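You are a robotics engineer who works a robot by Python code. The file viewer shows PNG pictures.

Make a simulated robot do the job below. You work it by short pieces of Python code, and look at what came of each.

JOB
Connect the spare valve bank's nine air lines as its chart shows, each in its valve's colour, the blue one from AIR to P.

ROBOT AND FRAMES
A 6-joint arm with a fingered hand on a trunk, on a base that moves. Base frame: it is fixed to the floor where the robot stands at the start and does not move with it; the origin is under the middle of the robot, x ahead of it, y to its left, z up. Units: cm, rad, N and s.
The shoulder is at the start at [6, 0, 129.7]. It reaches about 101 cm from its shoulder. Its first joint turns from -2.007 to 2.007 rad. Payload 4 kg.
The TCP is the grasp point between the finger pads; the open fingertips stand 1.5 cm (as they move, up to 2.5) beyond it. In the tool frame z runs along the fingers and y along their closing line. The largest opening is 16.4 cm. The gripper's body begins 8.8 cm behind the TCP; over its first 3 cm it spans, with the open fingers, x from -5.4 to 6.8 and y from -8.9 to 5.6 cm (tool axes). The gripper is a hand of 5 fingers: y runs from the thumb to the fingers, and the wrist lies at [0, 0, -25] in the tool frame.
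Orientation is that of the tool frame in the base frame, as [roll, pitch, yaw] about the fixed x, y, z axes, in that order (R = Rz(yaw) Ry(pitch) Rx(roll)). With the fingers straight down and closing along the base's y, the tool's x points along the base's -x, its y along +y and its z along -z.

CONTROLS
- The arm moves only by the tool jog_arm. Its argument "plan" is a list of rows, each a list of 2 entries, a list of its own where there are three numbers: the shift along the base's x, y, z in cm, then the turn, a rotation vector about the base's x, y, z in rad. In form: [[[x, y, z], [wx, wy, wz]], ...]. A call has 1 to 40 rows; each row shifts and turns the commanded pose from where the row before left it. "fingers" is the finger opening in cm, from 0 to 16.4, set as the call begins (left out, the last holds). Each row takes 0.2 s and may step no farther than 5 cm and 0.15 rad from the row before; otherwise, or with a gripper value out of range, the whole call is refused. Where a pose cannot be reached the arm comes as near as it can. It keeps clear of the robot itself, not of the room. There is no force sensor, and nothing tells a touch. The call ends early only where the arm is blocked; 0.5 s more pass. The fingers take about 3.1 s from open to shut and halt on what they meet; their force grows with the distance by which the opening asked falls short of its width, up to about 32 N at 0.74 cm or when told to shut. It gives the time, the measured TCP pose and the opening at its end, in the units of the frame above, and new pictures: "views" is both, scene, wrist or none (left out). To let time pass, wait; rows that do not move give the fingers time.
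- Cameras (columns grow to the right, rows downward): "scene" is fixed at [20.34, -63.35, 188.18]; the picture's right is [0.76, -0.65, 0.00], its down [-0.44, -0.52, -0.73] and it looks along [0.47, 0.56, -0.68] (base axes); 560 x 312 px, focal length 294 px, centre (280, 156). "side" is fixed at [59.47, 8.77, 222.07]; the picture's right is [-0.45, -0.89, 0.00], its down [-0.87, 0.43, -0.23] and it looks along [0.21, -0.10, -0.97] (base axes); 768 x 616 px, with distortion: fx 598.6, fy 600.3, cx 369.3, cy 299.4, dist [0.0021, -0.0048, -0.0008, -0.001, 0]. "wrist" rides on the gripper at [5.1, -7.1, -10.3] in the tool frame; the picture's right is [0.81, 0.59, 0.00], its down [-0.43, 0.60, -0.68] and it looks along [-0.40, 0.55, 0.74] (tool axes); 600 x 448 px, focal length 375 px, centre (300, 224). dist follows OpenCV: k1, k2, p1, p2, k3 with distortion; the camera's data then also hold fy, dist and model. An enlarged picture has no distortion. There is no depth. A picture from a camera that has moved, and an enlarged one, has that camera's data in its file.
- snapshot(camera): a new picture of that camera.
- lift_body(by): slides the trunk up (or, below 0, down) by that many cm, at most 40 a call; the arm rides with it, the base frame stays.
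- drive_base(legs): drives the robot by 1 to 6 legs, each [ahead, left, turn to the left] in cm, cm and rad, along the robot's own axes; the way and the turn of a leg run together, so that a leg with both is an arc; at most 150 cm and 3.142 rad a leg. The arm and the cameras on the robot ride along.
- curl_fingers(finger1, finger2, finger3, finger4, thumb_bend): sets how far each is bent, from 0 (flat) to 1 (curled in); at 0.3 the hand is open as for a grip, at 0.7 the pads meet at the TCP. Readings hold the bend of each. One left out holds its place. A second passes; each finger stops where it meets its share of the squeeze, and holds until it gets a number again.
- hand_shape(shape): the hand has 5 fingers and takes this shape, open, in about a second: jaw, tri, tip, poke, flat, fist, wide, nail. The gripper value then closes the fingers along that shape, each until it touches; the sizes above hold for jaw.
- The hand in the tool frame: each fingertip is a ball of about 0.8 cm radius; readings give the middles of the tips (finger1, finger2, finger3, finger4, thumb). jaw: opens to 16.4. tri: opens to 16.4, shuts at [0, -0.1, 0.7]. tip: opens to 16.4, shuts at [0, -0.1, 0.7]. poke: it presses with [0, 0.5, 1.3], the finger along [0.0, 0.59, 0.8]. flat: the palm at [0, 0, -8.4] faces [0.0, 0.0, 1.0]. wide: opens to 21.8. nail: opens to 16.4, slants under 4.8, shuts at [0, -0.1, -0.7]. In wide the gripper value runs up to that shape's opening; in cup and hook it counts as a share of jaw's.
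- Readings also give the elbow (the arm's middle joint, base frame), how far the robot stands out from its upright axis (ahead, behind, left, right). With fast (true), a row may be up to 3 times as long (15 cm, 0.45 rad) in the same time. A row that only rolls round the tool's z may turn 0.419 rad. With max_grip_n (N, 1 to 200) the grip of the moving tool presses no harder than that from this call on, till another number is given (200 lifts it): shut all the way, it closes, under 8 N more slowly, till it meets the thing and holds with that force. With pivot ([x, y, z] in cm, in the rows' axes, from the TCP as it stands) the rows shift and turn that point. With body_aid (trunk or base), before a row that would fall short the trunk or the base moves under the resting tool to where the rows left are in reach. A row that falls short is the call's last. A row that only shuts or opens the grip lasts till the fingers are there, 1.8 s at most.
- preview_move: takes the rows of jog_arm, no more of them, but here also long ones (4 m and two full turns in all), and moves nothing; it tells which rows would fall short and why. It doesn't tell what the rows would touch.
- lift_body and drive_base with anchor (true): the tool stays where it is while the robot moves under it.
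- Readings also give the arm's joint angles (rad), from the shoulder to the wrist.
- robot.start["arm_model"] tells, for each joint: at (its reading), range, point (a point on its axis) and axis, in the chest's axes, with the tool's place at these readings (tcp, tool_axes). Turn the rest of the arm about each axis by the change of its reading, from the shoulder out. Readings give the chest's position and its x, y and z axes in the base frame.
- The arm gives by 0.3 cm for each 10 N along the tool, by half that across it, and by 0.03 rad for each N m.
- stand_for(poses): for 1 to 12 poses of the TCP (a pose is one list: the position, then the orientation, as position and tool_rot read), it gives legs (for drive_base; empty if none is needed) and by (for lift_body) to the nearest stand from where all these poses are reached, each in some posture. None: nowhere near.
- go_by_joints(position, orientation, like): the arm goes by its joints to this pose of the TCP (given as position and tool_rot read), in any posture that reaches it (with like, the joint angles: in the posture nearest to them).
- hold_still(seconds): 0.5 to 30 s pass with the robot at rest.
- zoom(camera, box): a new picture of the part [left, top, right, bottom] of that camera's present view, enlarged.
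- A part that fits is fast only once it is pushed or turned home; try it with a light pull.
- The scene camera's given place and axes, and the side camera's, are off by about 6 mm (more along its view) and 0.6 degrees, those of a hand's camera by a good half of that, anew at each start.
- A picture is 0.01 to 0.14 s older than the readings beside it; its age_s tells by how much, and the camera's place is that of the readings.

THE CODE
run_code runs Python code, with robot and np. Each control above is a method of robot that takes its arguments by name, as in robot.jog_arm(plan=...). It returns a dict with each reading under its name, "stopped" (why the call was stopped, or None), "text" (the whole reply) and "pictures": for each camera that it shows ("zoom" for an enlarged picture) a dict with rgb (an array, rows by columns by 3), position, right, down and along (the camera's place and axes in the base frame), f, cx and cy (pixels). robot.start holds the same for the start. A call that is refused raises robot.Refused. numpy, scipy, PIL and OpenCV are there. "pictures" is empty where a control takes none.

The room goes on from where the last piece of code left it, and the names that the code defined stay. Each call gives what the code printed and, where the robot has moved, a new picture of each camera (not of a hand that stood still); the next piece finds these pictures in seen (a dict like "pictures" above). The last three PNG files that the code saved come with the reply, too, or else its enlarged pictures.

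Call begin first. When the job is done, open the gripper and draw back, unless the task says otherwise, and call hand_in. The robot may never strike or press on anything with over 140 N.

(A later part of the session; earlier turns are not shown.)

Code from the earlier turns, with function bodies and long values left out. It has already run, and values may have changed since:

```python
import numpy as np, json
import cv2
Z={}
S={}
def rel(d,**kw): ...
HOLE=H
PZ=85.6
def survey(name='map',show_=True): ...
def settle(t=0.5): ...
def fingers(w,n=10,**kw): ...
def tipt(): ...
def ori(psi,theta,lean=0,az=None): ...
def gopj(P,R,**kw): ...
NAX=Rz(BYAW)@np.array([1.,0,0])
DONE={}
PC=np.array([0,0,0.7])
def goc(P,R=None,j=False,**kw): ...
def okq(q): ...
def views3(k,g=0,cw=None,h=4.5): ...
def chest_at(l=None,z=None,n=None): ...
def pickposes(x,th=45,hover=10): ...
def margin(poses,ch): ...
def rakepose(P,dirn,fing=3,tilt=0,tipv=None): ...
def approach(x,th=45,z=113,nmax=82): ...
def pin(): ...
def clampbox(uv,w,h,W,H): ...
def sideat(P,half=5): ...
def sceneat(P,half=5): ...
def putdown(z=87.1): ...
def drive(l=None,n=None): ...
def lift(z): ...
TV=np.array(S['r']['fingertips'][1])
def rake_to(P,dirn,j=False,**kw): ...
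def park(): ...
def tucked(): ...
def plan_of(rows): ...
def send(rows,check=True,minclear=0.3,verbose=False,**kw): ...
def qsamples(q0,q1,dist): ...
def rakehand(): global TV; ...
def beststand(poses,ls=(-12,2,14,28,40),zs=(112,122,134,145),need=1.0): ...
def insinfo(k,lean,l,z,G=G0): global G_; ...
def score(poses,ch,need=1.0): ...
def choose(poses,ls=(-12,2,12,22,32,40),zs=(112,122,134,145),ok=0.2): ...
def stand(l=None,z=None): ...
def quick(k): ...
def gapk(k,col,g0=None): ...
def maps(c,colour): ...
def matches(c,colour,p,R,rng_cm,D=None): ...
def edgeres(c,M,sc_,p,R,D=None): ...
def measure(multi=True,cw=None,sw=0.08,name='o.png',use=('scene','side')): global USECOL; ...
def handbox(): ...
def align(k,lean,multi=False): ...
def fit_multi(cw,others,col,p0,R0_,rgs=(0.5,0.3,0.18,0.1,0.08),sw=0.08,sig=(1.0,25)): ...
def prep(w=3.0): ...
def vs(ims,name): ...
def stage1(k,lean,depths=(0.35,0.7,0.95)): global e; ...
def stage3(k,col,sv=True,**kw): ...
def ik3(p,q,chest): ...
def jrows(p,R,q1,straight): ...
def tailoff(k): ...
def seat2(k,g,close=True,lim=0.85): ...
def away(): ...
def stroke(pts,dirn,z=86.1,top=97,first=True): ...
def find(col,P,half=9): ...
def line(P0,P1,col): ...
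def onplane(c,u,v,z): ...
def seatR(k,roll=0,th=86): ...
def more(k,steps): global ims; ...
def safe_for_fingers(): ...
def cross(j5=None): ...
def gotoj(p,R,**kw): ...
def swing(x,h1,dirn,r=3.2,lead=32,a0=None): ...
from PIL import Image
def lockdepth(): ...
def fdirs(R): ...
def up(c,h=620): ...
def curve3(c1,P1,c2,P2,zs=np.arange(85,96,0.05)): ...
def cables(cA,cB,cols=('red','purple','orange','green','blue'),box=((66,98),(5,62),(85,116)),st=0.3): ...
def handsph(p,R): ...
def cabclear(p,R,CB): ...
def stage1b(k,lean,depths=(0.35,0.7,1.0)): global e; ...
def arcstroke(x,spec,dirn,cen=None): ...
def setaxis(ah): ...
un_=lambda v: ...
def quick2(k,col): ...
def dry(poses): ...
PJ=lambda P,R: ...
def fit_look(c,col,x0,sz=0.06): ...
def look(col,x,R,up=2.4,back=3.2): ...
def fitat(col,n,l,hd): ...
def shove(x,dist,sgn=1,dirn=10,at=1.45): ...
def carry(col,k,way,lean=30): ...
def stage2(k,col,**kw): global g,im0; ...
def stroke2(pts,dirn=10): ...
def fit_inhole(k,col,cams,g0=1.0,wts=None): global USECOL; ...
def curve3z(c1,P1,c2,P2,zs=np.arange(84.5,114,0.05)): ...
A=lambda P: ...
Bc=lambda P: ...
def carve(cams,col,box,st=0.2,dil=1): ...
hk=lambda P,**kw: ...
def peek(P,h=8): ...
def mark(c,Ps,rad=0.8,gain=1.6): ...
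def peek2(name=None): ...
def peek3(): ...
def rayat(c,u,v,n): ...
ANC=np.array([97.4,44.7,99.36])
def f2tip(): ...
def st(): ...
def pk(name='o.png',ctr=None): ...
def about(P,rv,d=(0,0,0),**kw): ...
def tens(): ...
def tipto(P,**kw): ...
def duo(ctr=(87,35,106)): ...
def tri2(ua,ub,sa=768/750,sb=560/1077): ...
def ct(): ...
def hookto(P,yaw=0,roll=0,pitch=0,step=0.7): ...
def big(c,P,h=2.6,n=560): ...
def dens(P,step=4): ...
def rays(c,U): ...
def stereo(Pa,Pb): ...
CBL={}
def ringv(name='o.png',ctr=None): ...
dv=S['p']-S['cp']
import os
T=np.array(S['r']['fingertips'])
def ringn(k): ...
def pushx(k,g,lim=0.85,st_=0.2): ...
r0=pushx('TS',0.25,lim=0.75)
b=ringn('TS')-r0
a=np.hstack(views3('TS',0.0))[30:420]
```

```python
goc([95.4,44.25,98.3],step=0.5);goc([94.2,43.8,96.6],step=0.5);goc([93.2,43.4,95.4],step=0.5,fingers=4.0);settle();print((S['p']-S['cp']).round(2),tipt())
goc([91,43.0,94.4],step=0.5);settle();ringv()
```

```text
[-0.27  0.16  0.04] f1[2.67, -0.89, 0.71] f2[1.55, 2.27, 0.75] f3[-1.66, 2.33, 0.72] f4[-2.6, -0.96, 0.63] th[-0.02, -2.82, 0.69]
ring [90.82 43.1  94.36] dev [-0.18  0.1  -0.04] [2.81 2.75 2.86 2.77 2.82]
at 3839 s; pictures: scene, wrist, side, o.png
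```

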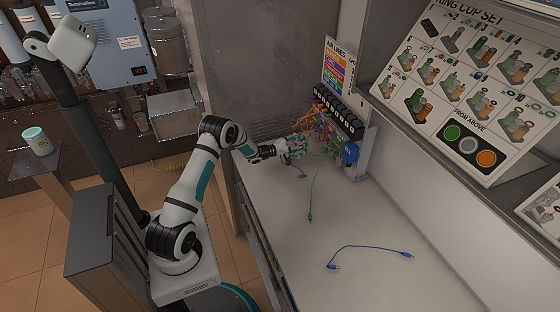

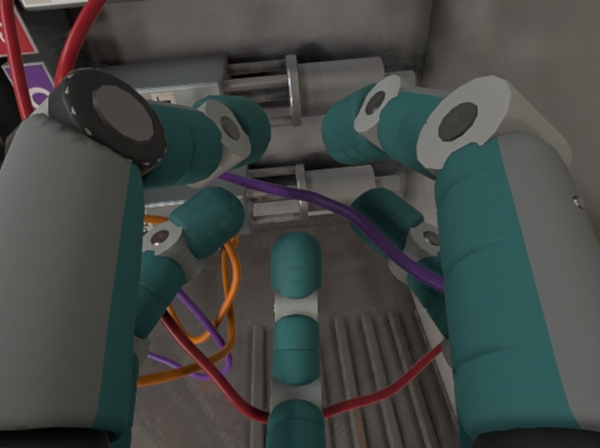

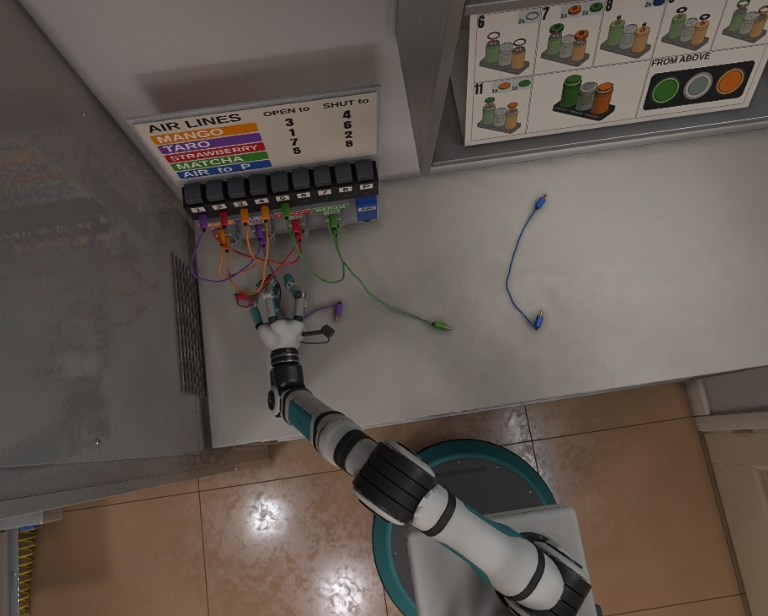

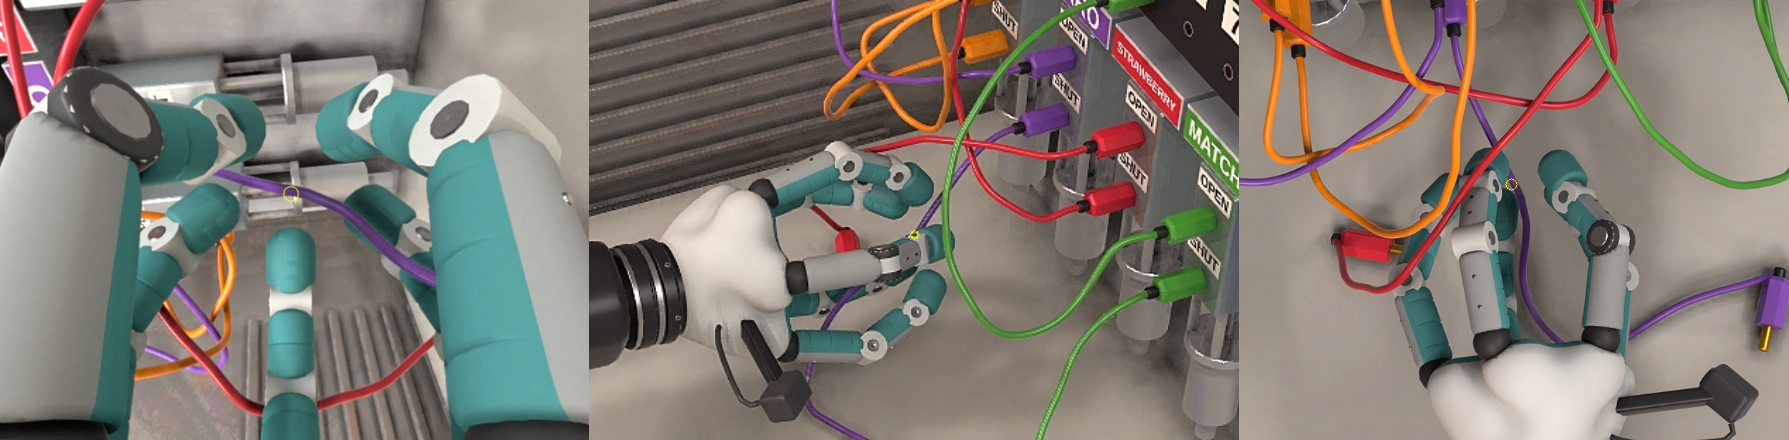

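```python
goc([87,43.0,94.6],step=0.5);settle();ringv(ctr=np.array([86,46,92.]))
```

```text
ring [86.81 43.16 94.52] dev [-0.19  0.16 -0.08] [2.81 2.75 2.86 2.8  2.82]
at 3842 s; pictures: scene, wrist, side, o.png
```

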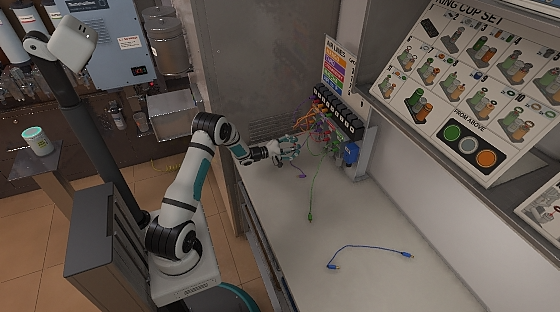

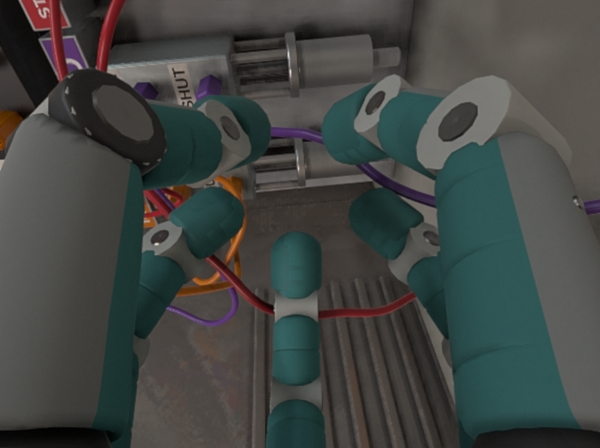

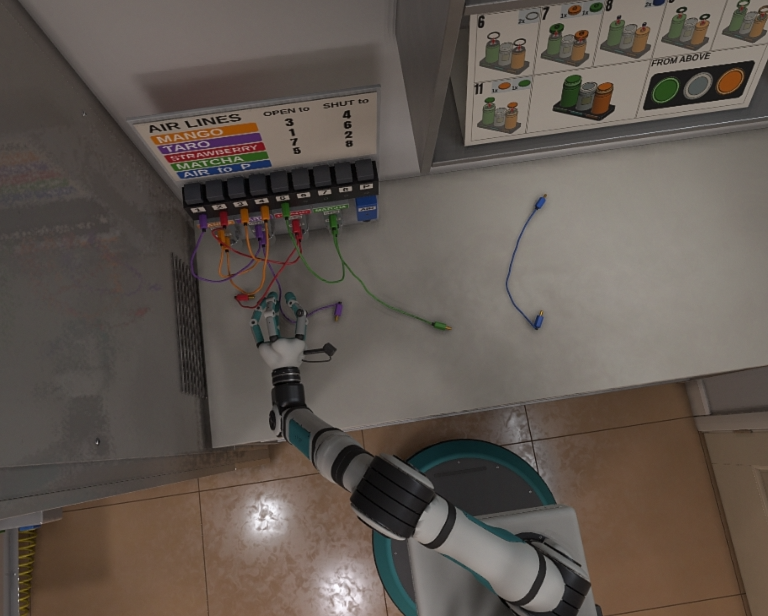

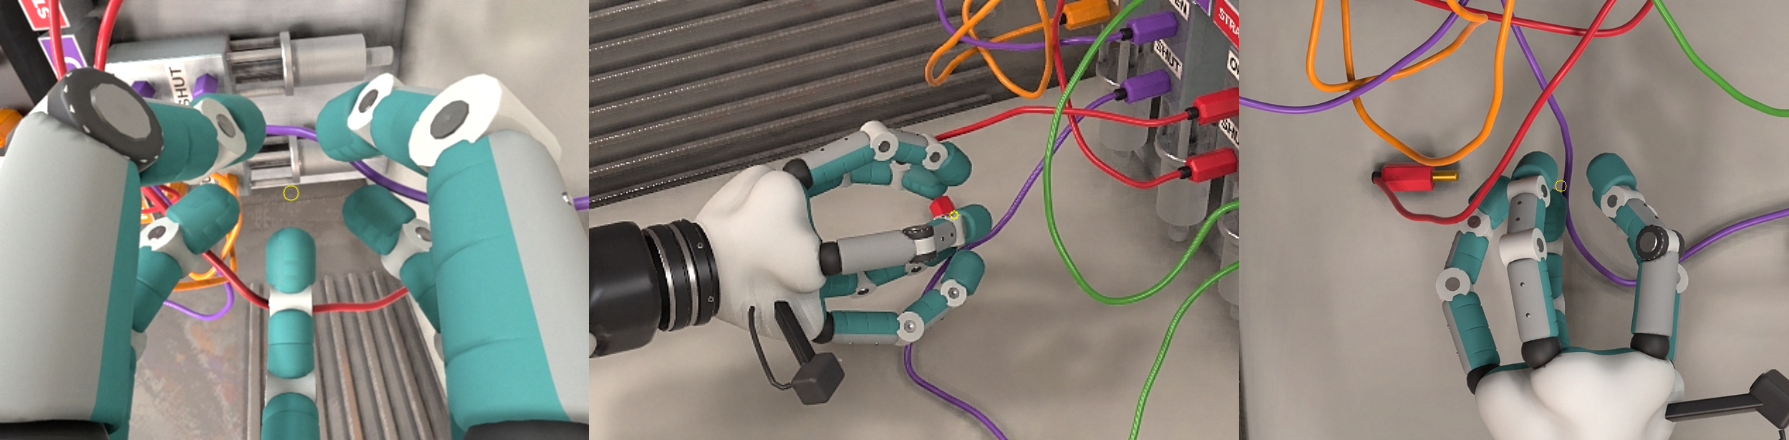

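```python
goc([83,42.5,94.6],step=0.6);goc([76,41,97],step=1.5);goc([72,30,108],j=True)
gopj([70,0,113],ori(-25,10,5),spin=True);print(S['q'])
DONE['TS']='purple'
for k,col in DONE.items(): gapk(k,col,0.0)
out=survey()
```

```text
[ 0.044 -0.115  0.     2.033  0.019  1.03   1.648]
gap GS (np.float64(-0.11), 82, array([ 0.4,  1.5, 32.6]))
gap GO (np.float64(0.01), 123, array([-0.5,  0.1, 17.7]))
gap MS (np.float64(-0.15), 54, array([-0.1,  4.4, 53.2]))
gap MO (np.float64(-0.12), 58, array([ -0.8,   3.2, -10.5]))
gap TO (np.float64(0.01), 97, array([ 1.1, -0.6, 28.5]))
gap 1 (np.float64(-0.04), 106, array([-0.5,  0.4, 42.8]))
gap SS (np.float64(-0.09), 104, array([-0.3,  1.6, 32. ]))
gap 2 (np.float64(-0.04), 76, array([ -0.1,  -0. , -14.1]))
gap 3 (np.float64(-0.06), 59, array([ 0.9,  0.6, 48.6]))
gap 4 (np.float64(-0.04), 80, array([ 0.3,  0.2, -4.5]))
gap SO (np.float64(-0.04), 132, array([ 0. , -0.1, -7.7]))
gap 5 (np.float64(-0.03), 96, array([  0.9,  -0.7, -21.8]))
gap TS (np.float64(-0.06), 110, array([-1.4,  2.6, 16.6]))
0 blue [104.81 -21.87] -42.8 (139, 0.007)
1 green [77.12  6.87] -112.6 (160, 0.012)
2 purple [83.45 31.24] 160.4 (146, 0.016)
3 red [90.69 51.21] -96.5 (140, 0.02)
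at 3857 s; pictures: scene, wrist, side, map.png
```

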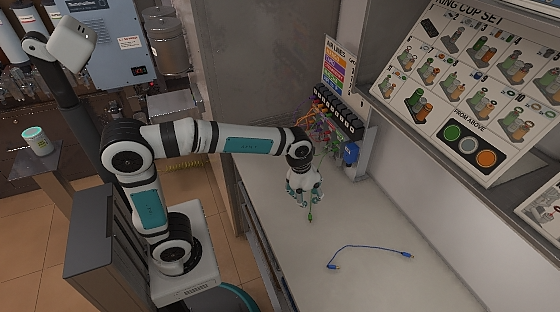

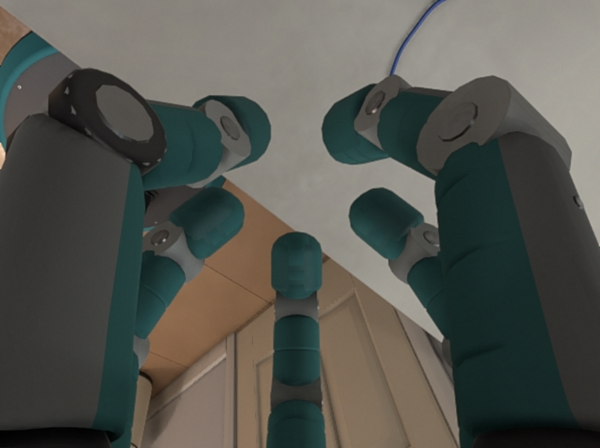

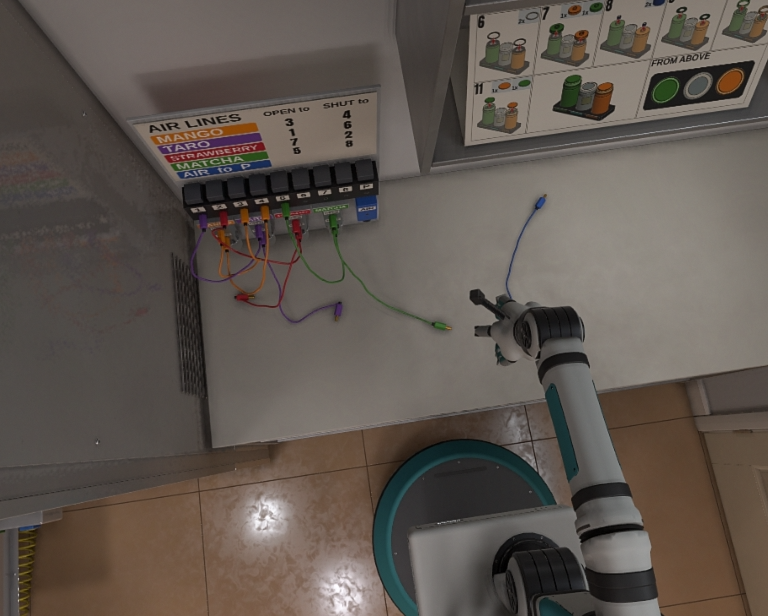

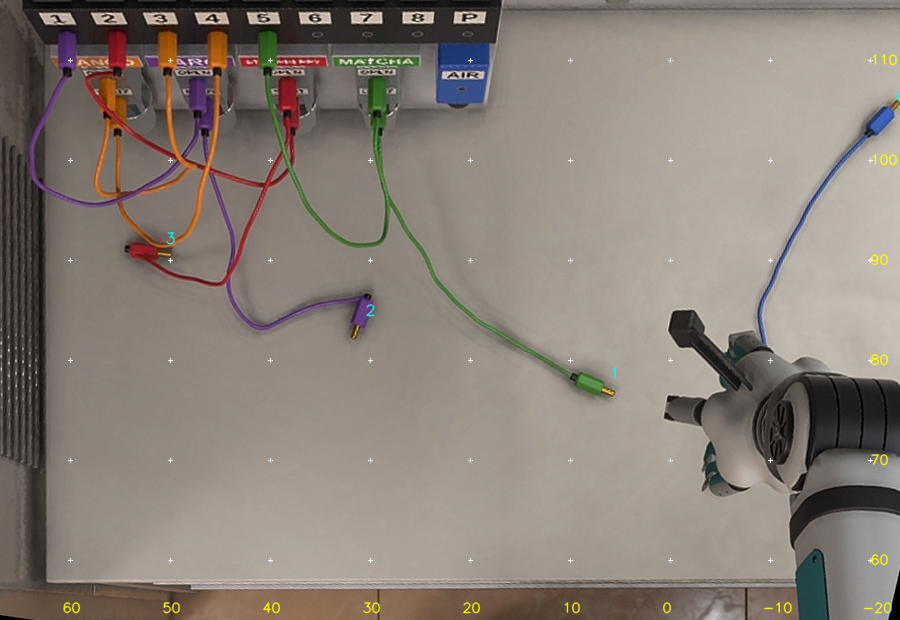

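```python
rakehand();print(TV)
park()
cA=sideat(np.array([89,44,92.]),11);cB=sceneat(np.array([89,44,93.]),12);Z['a']=cA;Z['b']=cB
vs([np.hstack([cv2.resize(mark(cA,[]),(750,600)),cv2.resize(mark(cB,[]),(1077,600))[:,20:1060]])],'o.png')
```

```text
f1[-1.25, 0.98, -1.27] f2[1.92, 1.36, -0.76] f3[-0.68, 2.14, -0.74] f4[2.11, 0.06, -4.79] th[-0.72, -2.14, -0.66] [0.83, 0.68, 0.68, 1.0, 0.55]
tucked late f1[-1.17, 0.93, -2.89] f2[1.92, 1.36, -0.76] f3[-0.68, 2.14, -0.74] f4[2.25, 0.12, -5.37] th[-0.7, -2.16, -0.78]
[5.29 7.27 0.56]
at 3884 s; pictures: scene, wrist, side, o.png
```

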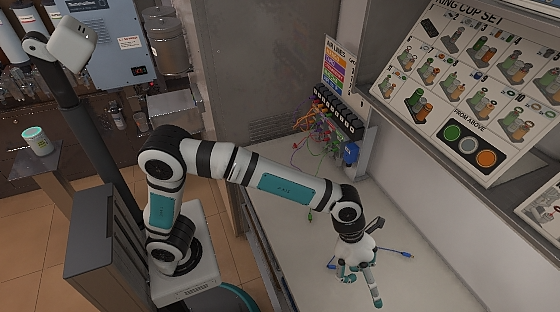

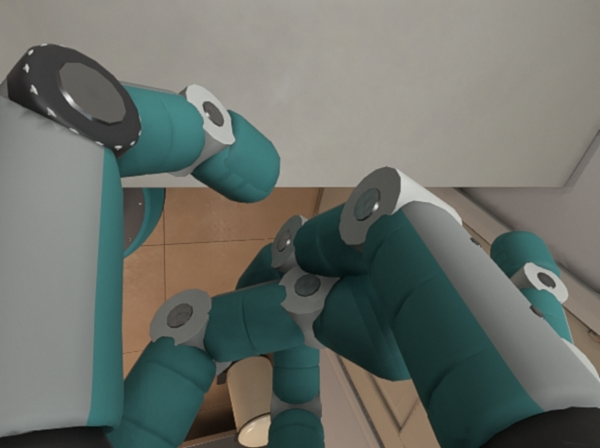

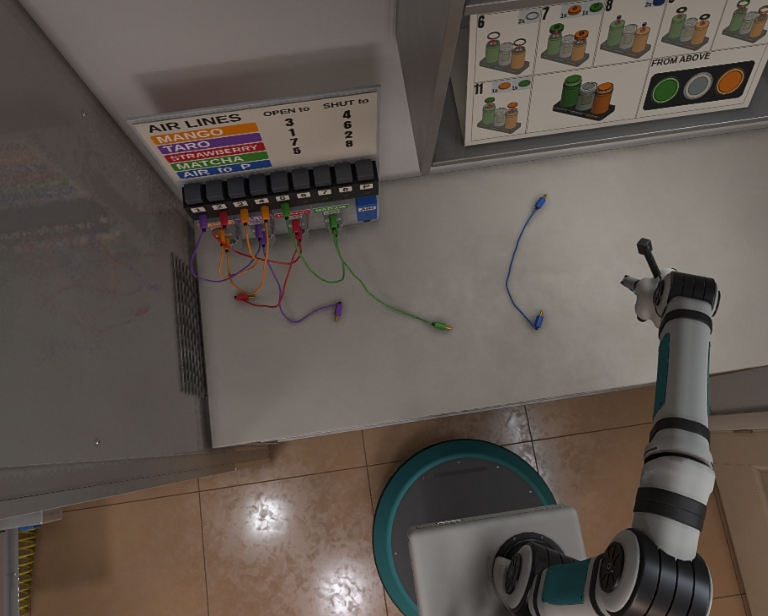

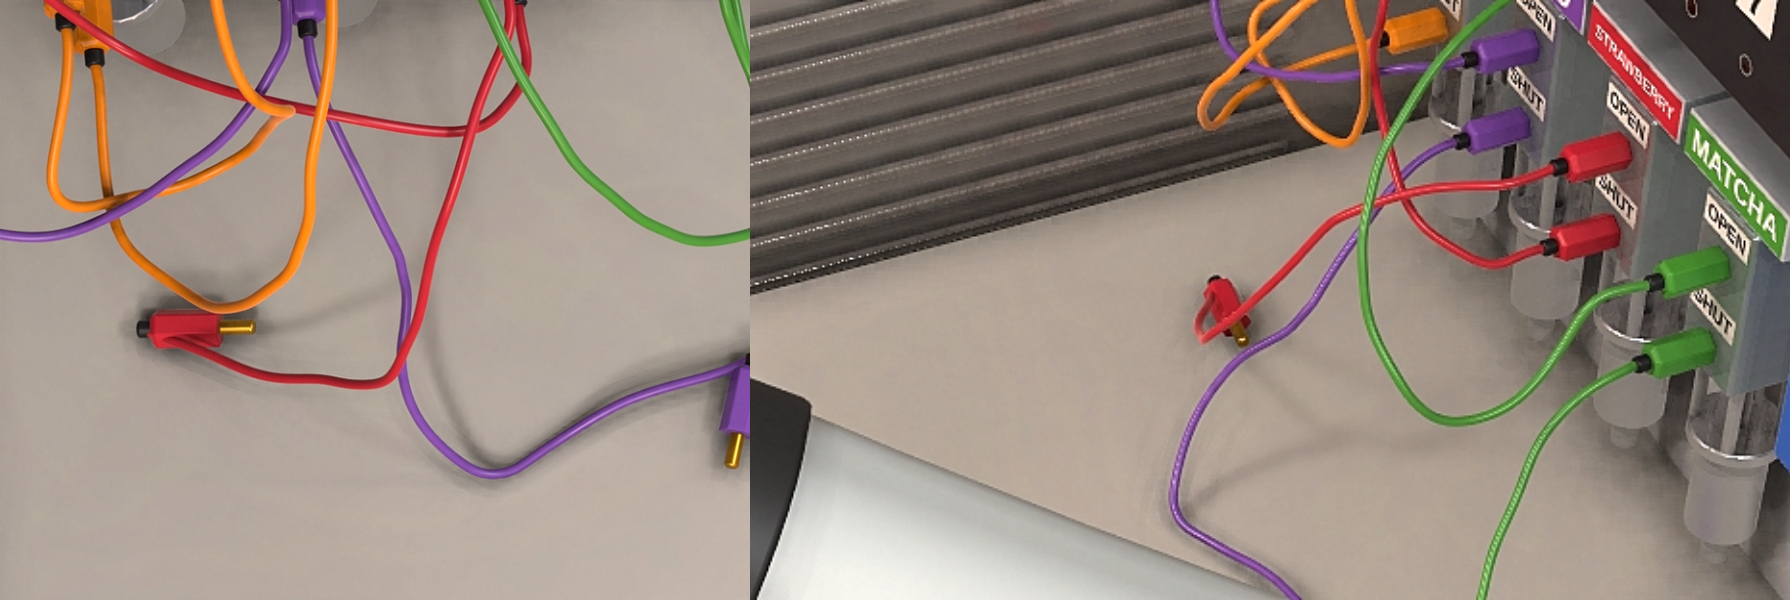

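```python
TR={'SO':([(507,5),(495,70),(470,125),(440,230),(420,310),(400,360),(380,384),(320,379),(260,375),(200,350),(150,330)],[(1556,168),(1510,184),(1440,186),(1380,200),(1330,222),(1280,275),(1235,318),(1203,340),(1200,315),(1208,293),(1214,280)]),
'TS':([(308,35),(322,95),(360,175),(398,250),(407,300),(402,370),(415,420),(460,460),(495,474),(540,455),(600,415)],[(1458,143),(1410,170),(1360,235),(1310,305),(1280,335),(1235,358),(1195,410),(1175,480),(1183,520),(1240,558),(1298,598)]),
'O4':([(330,0),(322,130),(310,200),(300,255),(265,292),(225,306),(180,290),(130,245),(108,190),(100,120),(96,62)],[(1310,0),(1262,45),(1225,80),(1203,108),(1208,128),(1235,105),(1275,80),(1330,55),(1385,38)])}
for k,(a,b) in TR.items():
    print(k,end=' ');CBL[k]=stereo(a,b);print('   ',' '.join(str(tuple(np.round(p,1).tolist())) for p in CBL[k][::4]))
for dirn in (10,-20,30):
  for tilt in (0,20,-20):
    p,R=rakepose([89.5,48,86.1],dirn,1,tilt,TV);print(dirn,tilt,'z',R[:,2].round(2),'cam',(p+R@[5.1,-7.1,-10.3]).round(1),'palm',(p+R@[0,0,-10.5]).round(1),'tips z',((np.array(S['r']['fingertips'])@R.T+p)[:,2]).round(1))
```

```text
SO len 31.8 res 0.08
    (96.7, 36.6, 103.6) (94.9, 37.1, 103.3) (93.2, 38.0, 103.1) (91.7, 39.0, 102.2) (90.1, 39.9, 101.3) (89.0, 40.6, 99.8) (88.2, 41.2, 98.1) (87.5, 41.9, 96.3) (86.8, 42.6, 94.6) (86.2, 43.5, 92.9) (86.0, 44.8, 91.4) (86.7, 46.2, 90.1) (87.3, 47.5, 88.8) (87.9, 49.0, 87.6) (88.7, 50.8, 87.4) (89.8, 52.3, 87.1)
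TS len 28.7 res 0.12
    (97.4, 44.5, 99.2) (95.5, 44.3, 98.7) (93.9, 43.9, 97.5) (92.5, 43.4, 96.3) (91.0, 42.9, 95.0) (89.7, 42.7, 93.5) (88.3, 43.0, 92.1) (86.7, 43.5, 91.0) (85.6, 43.6, 89.4) (84.5, 43.1, 87.8) (83.6, 41.9, 86.4) (83.3, 40.2, 85.6) (84.2, 38.6, 85.1) (85.1, 36.9, 85.3) (86.0, 36.6, 83.7)
O4 len 26.8 res 0.71
    (91.7, 42.5, 110.7) (89.9, 42.9, 110.1) (88.6, 43.6, 108.8) (87.6, 44.2, 107.2) (87.0, 45.1, 105.5) (86.8, 46.3, 104.0) (86.9, 47.5, 102.4) (87.4, 48.5, 100.7) (88.2, 49.5, 99.2) (89.4, 50.8, 98.3) (91.0, 52.0, 98.3) (92.9, 52.5, 98.4) (94.9, 52.5, 98.9) (96.8, 52.3, 99.4)
10 0 z [ 0.  0. -1.] cam [76.5 54.1 97. ] palm [80.6 46.4 97.2] tips z [89.6 86.1 87.4 92.  87.4]
10 20 z [-0.34 -0.06 -0.94] cam [ 80.9  54.9 100.3] palm [84.9 47.2 99.6] tips z [92.6 86.1 90.2 94.1 91.1]
10 -20 z [ 0.34  0.06 -0.94] cam [73.5 53.6 92.3] palm [77.5 45.9 93.4] tips z [86.1 86.1 84.5 89.2 83.7]
-20 0 z [ 0.  0. -1.] cam [81.3 59.8 97. ] palm [81.  51.1 97.2] tips z [89.6 86.1 87.4 92.  87.4]
-20 20 z [-0.32  0.12 -0.94] cam [ 85.5  58.3 100.3] palm [85.1 49.6 99.6] tips z [92.6 86.1 90.2 94.1 91.1]
-20 -20 z [ 0.32 -0.12 -0.94] cam [78.5 60.8 92.3] palm [78.  52.2 93.4] tips z [86.1 86.1 84.5 89.2 83.7]
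30 0 z [ 0.  0. -1.] cam [75.2 49.3 97. ] palm [81.7 43.5 97.2] tips z [89.6 86.1 87.4 92.  87.4]
30 20 z [-0.3  -0.17 -0.94] cam [ 79.   51.5 100.3] palm [85.5 45.7 99.6] tips z [92.6 86.1 90.2 94.1 91.1]
30 -20 z [ 0.3   0.17 -0.94] cam [72.6 47.8 92.3] palm [78.9 41.9 93.4] tips z [86.1 86.1 84.5 89.2 83.7]
at 3884 s; pictures: none, as the robot has not moved
```

```python
AS=np.array([97.4,36.7,103.56])
def rk(): return S['p']+S['R']@np.array(S['r']['fingertips'][1])
def rst(A_=AS):
    t=rk();y=np.linalg.norm(np.array(S['r']['fingertips'][1])-TV);print('tip',t.round(1),'dist',round(np.linalg.norm(t+[0,0,1]-A_),1),'dev',(S['p']-S['cp']).round(2),'yield',round(y,2));return y
def rv2(ctr,h=10):
    t=rk();cA=sideat(np.array(ctr,float),h);cB=sceneat(np.array(ctr,float),h+1)
    return np.hstack([cv2.resize(mark(cA,[t]),(400,320)),cv2.resize(mark(cB,[t]),(574,320))[:,50:530]])
dry([rakepose(P,10,1,0,TV) for P in ([78,46,110],[80,48,95],[89.7,48.3,91],[89.7,48.3,86.1],[78,36,86.1],[80,20,86.1])])
rake_to([78,40,110],10,j=True,spin=True);rake_to([80,48.3,93],10,j=True);rake_to([86,48.3,92.2],10);rake_to([89.7,48.3,90.5],10,step=1.0);settle();rst()
vs([rv2([87,47,90])],'o.png')
```

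```text
[ 69.  44. 111.] [-0.79  0.5   0.    1.3  -0.    1.34  1.24]
[71. 46. 96.] [-0.79  0.71  0.    1.35 -0.    1.08  1.24]
[81. 47. 92.] [-0.7   1.    0.    0.94 -0.    1.19  1.15]
[81. 47. 87.] [-0.7   1.07  0.    0.95 -0.    1.12  1.15]
[69. 34. 87.] [-0.66  0.62  0.    1.77 -0.    0.75  1.11]
[71. 18. 87.] [-0.37  0.49  0.    1.99 -0.    0.66  0.82]
tip [89.5 48.2 90.5] dist 18.4 dev [-0.19 -0.04  0.04] yield 0.0
at 3895 s; pictures: scene, wrist, side, o.png
```

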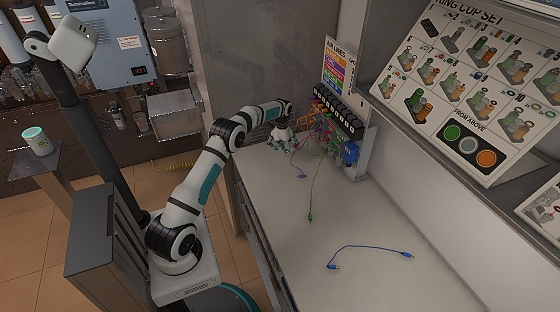

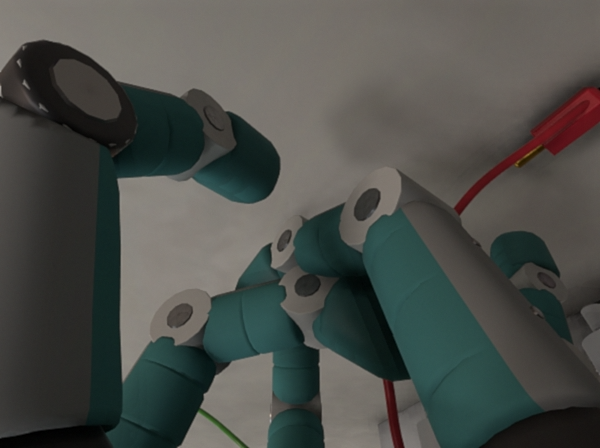

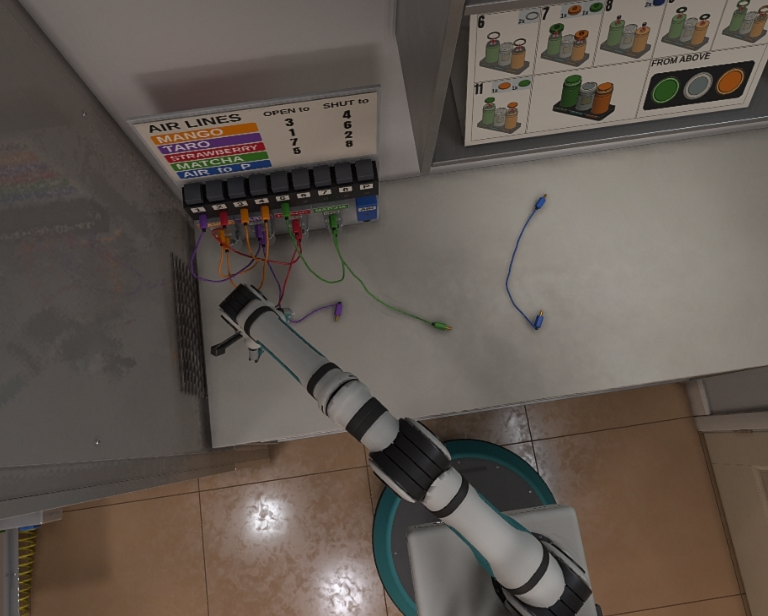

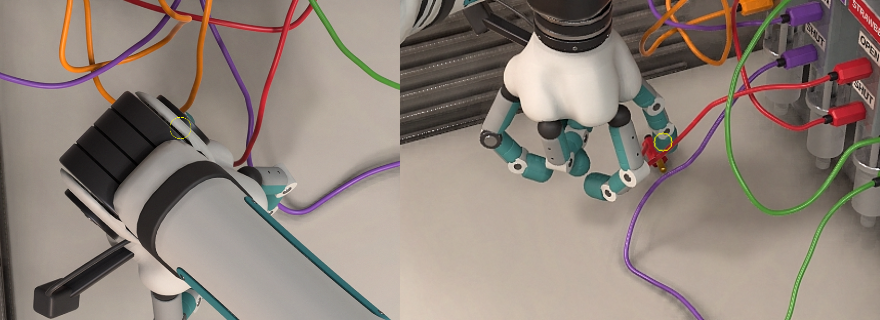

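```python
rake_to([89.7,48.6,88],10,step=0.7);rst();rake_to([89.5,48.8,86.15],10,step=0.5);settle();rst()
ims=[]
for P in [(87,49),(84.5,49),(82.5,48.7),(81,48)]:
    rake_to([*P,86.15],10,step=0.8)
    if rst()>0.5: break
vs([rv2([83,47,88])],'o.png')
```

```text
tip [89.6 48.6 88. ] dist 20.4 dev [-0.14  0.04  0.  ] yield 0.0
tip [89.4 48.6 86. ] dist 21.9 dev [-0.14 -0.18 -0.08] yield 0.0
tip [86.7 48.9 86.1] dist 23.1 dev [-0.26 -0.07 -0.05] yield 0.0
tip [84.4 48.8 86.2] dist 24.2 dev [-0.11 -0.09  0.04] yield 0.0
tip [82.4 48.5 86.2] dist 25.1 dev [-0.07 -0.14  0.06] yield 0.0
tip [80.9 47.9 86.1] dist 25.9 dev [-0.16  0.    0.02] yield 0.0
at 3903 s; pictures: scene, wrist, side, o.png
```

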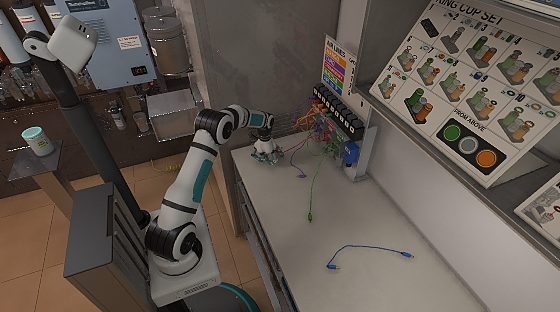

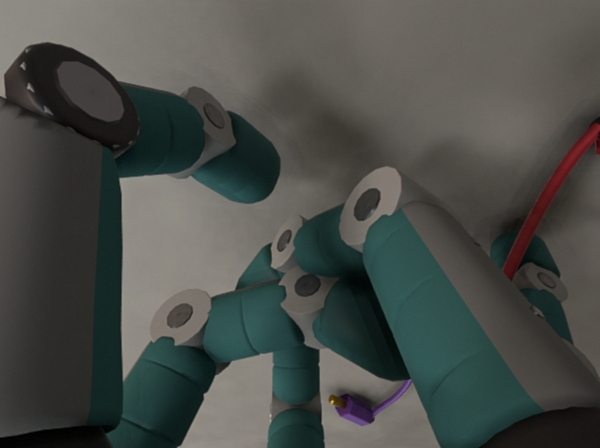

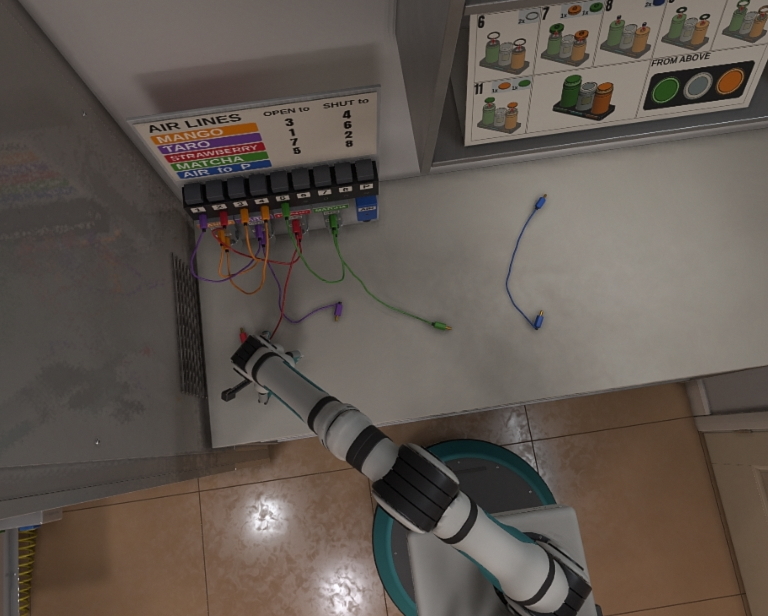

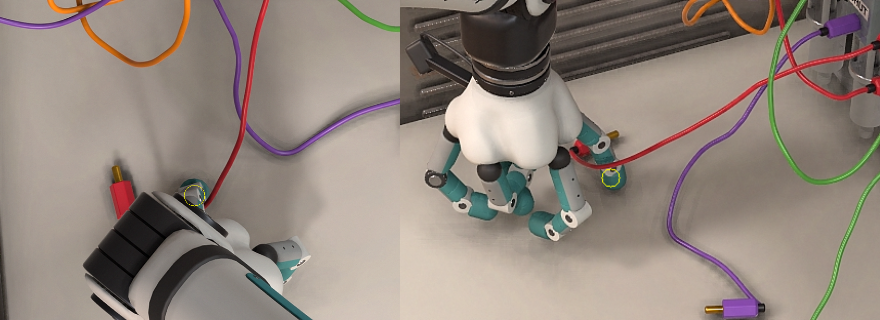

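```python
ims=[]
for P in [(79.3,45.5),(78.2,42.5),(77.5,39.5),(77.2,36.5),(77.3,33.5),(77.8,30.5)]:
    rake_to([*P,86.15],10,step=0.8)
    if rst()>0.45: break
vs([rv2([80,36,88])],'o.png')
```

```text
tip [79.1 45.2 86.1] dist 26.0 dev [-0.19 -0.19 -0.02] yield 0.0
tip [78.1 42.3 86. ] dist 26.0 dev [-0.14 -0.17 -0.09] yield 0.0
tip [77.3 39.3 86.1] dist 26.1 dev [-0.21 -0.13  0.01] yield 0.0
tip [77.1 36.2 86. ] dist 26.2 dev [-0.15 -0.19 -0.09] yield 0.0
tip [77.1 33.4 86.1] dist 26.3 dev [-0.17 -0.08 -0.  ] yield 0.0
tip [77.5 30.2 86.1] dist 26.6 dev [-0.29 -0.19 -0.03] yield 0.0
at 3912 s; pictures: scene, wrist, side, o.png
```

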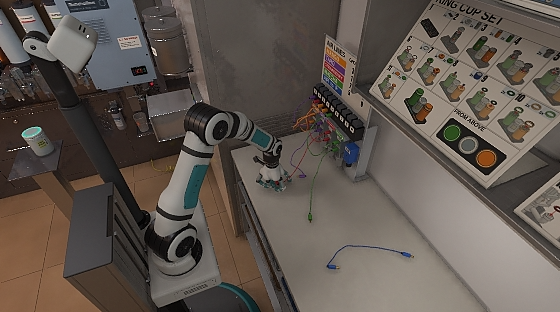

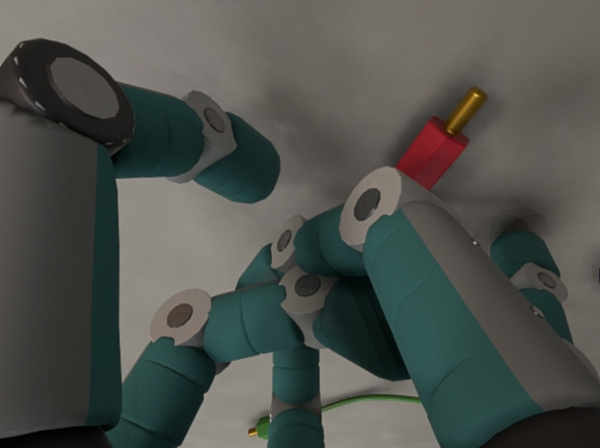

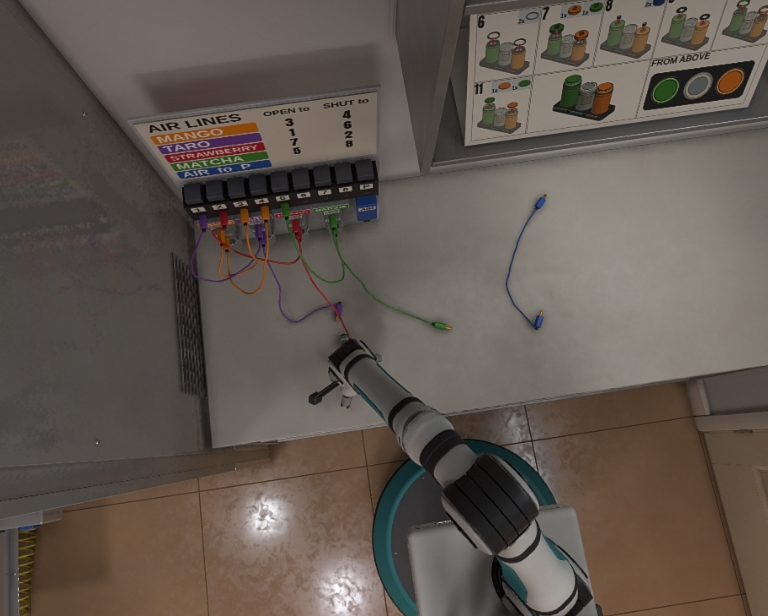

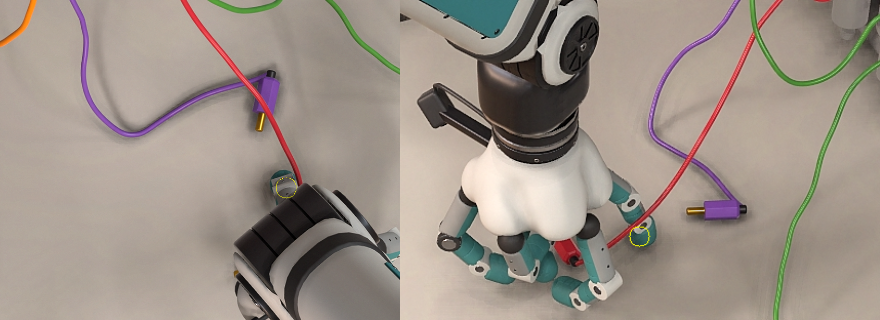

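```python
for P in [(78.2,27.5),(78.8,24.5),(79.5,22),(80.2,19.5)]:
    rake_to([*P,86.15],10,step=0.8)
    if rst()>0.45: break
vs([rv2([79,25,88])],'o.png')
```

```text
tip [78.  27.2 86.2] dist 27.0 dev [-0.16 -0.2   0.12] yield 0.0
tip [78.7 24.2 86.1] dist 27.8 dev [-0.07 -0.21 -0.05] yield 0.0
tip [79.3 21.8 86.2] dist 28.6 dev [-0.19 -0.1   0.09] yield 0.0
tip [80.  19.3 86.3] dist 29.4 dev [-0.16 -0.1   0.19] yield 0.0
at 3917 s; pictures: scene, wrist, side, o.png
```

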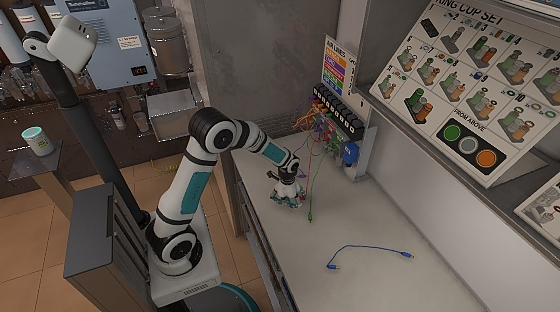

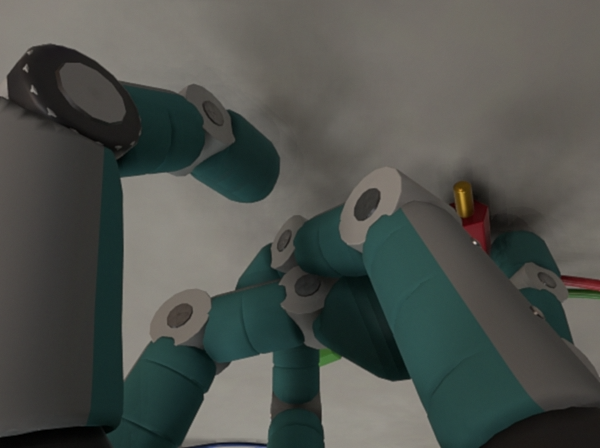

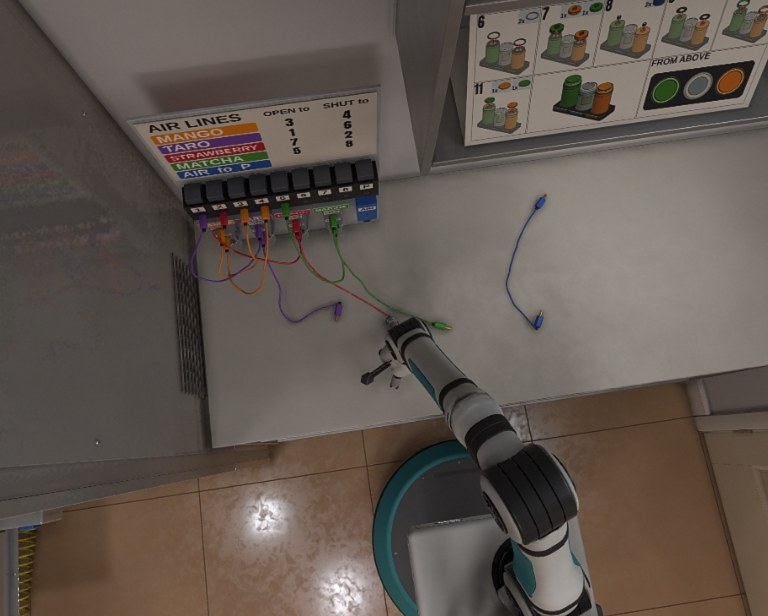

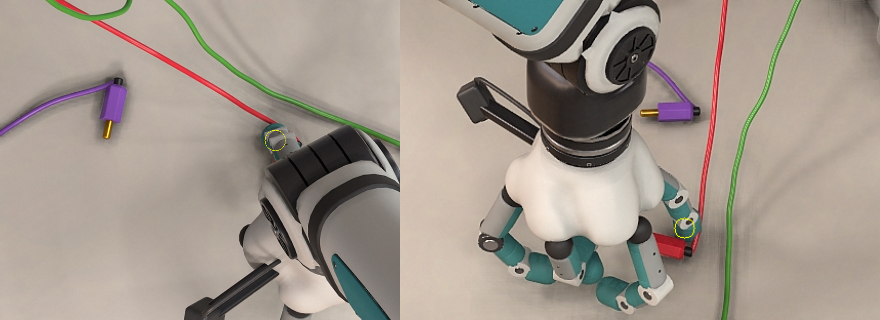

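```python
rake_to([80.6,20.8,86.3],10,step=0.6);rake_to([80.6,21,92],10,step=1.0);rake_to([77,18,104],10);rake_to([72,-5,110],10,j=True)
out=survey()
```

```text
0 blue [104.81 -21.87] -42.8 (139, 0.006)
1 green [77.12  6.87] -112.7 (160, 0.013)
2 purple [83.45 31.24] 160.4 (147, 0.015)
3 red [77.82 19.52] -170.9 (159, 0.012)
at 3924 s; pictures: scene, wrist, side, map.png
```

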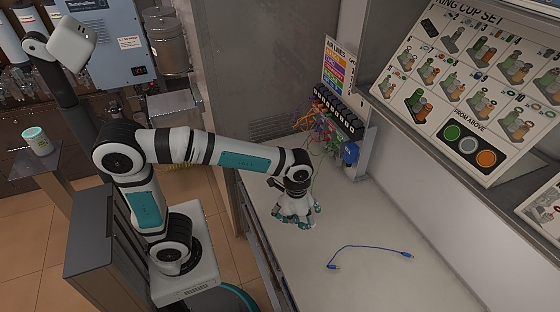

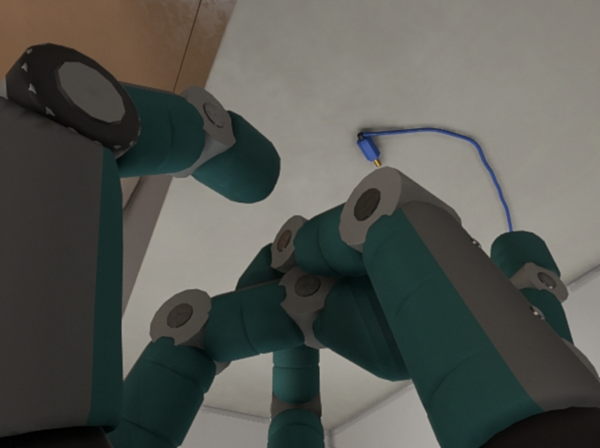

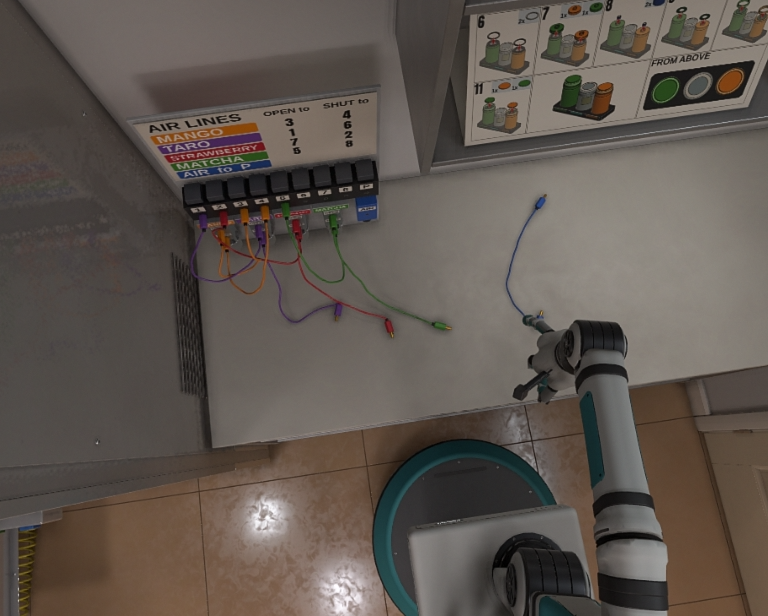

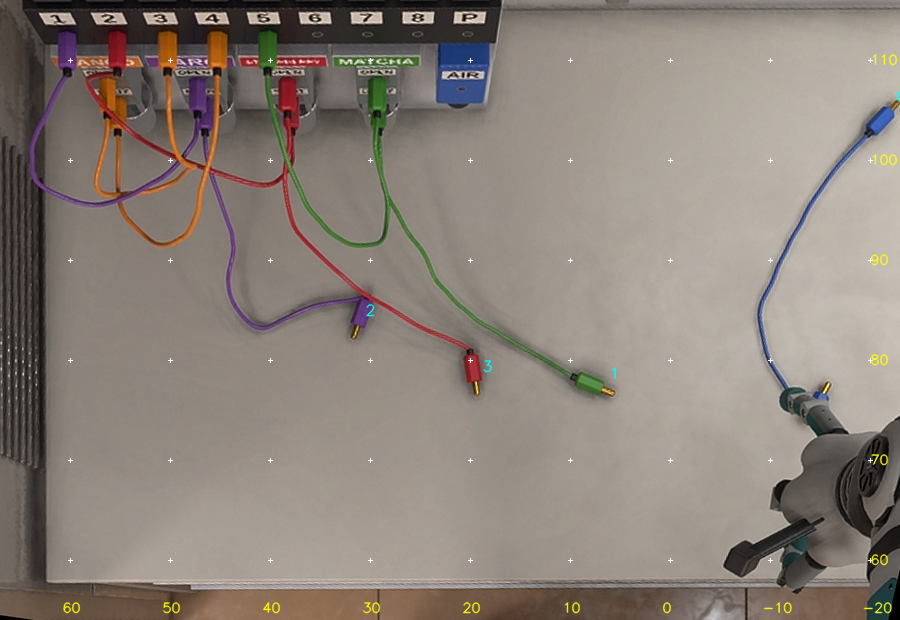

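```python
for x in ([76.5,34,PZ,-80],[76.5,32,PZ,-90],[77,31,PZ,-100],[78,33,PZ,-65],[78,33,PZ,-50]):
    x=np.array(x+[0,0.]);print(x[[0,1,3]],[(l,z,round(score(pickposes(x),chest_at(l,z)),2)) for l,z in ((22,122),(32,122),(40,122),(32,134))],margin(pickposes(x),chest_at(32,122))[1:])
print(insinfo('6',30,32,122),insinfo('7',30,32,122),insinfo('8',30,22,122),insinfo('8',30,32,122))
```

```text
[ 76.5  34.  -80. ] [(22, 122, -9), (32, 122, -9), (40, 122, -9), (32, 134, -9)] (array([-0.463,  0.697,  0.   ,  1.928,  2.119, -0.968,  0.745]), (np.float64(0.5666806043733672), 'wrist', 'wall'))
[ 76.5  32.  -90. ] [(22, 122, np.float64(0.24)), (32, 122, np.float64(0.37)), (40, 122, np.float64(0.46)), (32, 134, np.float64(0.46))] (array([-0.412,  0.743,  0.   ,  1.833,  2.227, -1.048,  0.739]), (np.float64(1.7752944307283158), 'wrist', 'wall'))
[  77.   31. -100.] [(22, 122, np.float64(0.13)), (32, 122, np.float64(0.27)), (40, 122, np.float64(0.36)), (32, 134, np.float64(0.37))] (array([-0.368,  0.806,  0.   ,  1.703,  2.337, -1.147,  0.736]), (np.float64(2.6136253603506674), 'wrist', 'wall'))
[ 78.  33. -65.] [(22, 122, np.float64(0.49)), (32, 122, np.float64(0.49)), (40, 122, np.float64(0.4)), (32, 134, np.float64(0.61))] (array([-0.432,  0.626,  0.   ,  2.079,  1.841, -0.813,  0.77 ]), (np.float64(3.0602774251054656), 'palm', 'table'))
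[ 78.  33. -50.] [(22, 122, np.float64(0.47)), (32, 122, np.float64(0.32)), (40, 122, np.float64(0.25)), (32, 134, np.float64(0.46))] (array([-0.395,  0.552,  0.   ,  2.244,  1.481, -0.692,  0.884]), (np.float64(3.059984913464871), 'palm', 'table'))
(np.float64(0.46), np.float64(0.53), np.float64(4.1), np.float64(0.28), np.float64(7.3)) (np.float64(0.52), np.float64(0.55), np.float64(4.1), np.float64(0.28), np.float64(7.3)) (np.float64(0.43), np.float64(0.52), np.float64(4.0), np.float64(0.28), np.float64(7.3)) (np.float64(0.58), np.float64(0.59), np.float64(4.0), np.float64(-0.08), np.float64(7.3))
at 3924 s; pictures: none, as the robot has not moved
```

```python
rake_to([78,34.3,110],10,j=True,spin=True);rake_to([79,34.5,93],10,j=True);rake_to([84,34.5,90],10);rake_to([87.2,34.5,89.0],10,step=1.0);settle();rst(ANC)
im0=rv2([85,33,88],8)
dz=(S['p']-S['cp'])[2];rake_to([87.4,34.3,85.9-dz],10,step=0.6);settle();rst(ANC)
vs([np.hstack([im0,rv2([85,33,88],8)])],'o.png')
```

```text
tip [87.  34.2 89.1] dist 17.4 dev [-0.21 -0.19  0.12] yield 0.0
tip [87.1 34.1 85.7] dist 19.5 dev [-0.22 -0.15 -0.03] yield 0.09
at 3935 s; pictures: scene, wrist, side, o.png
```

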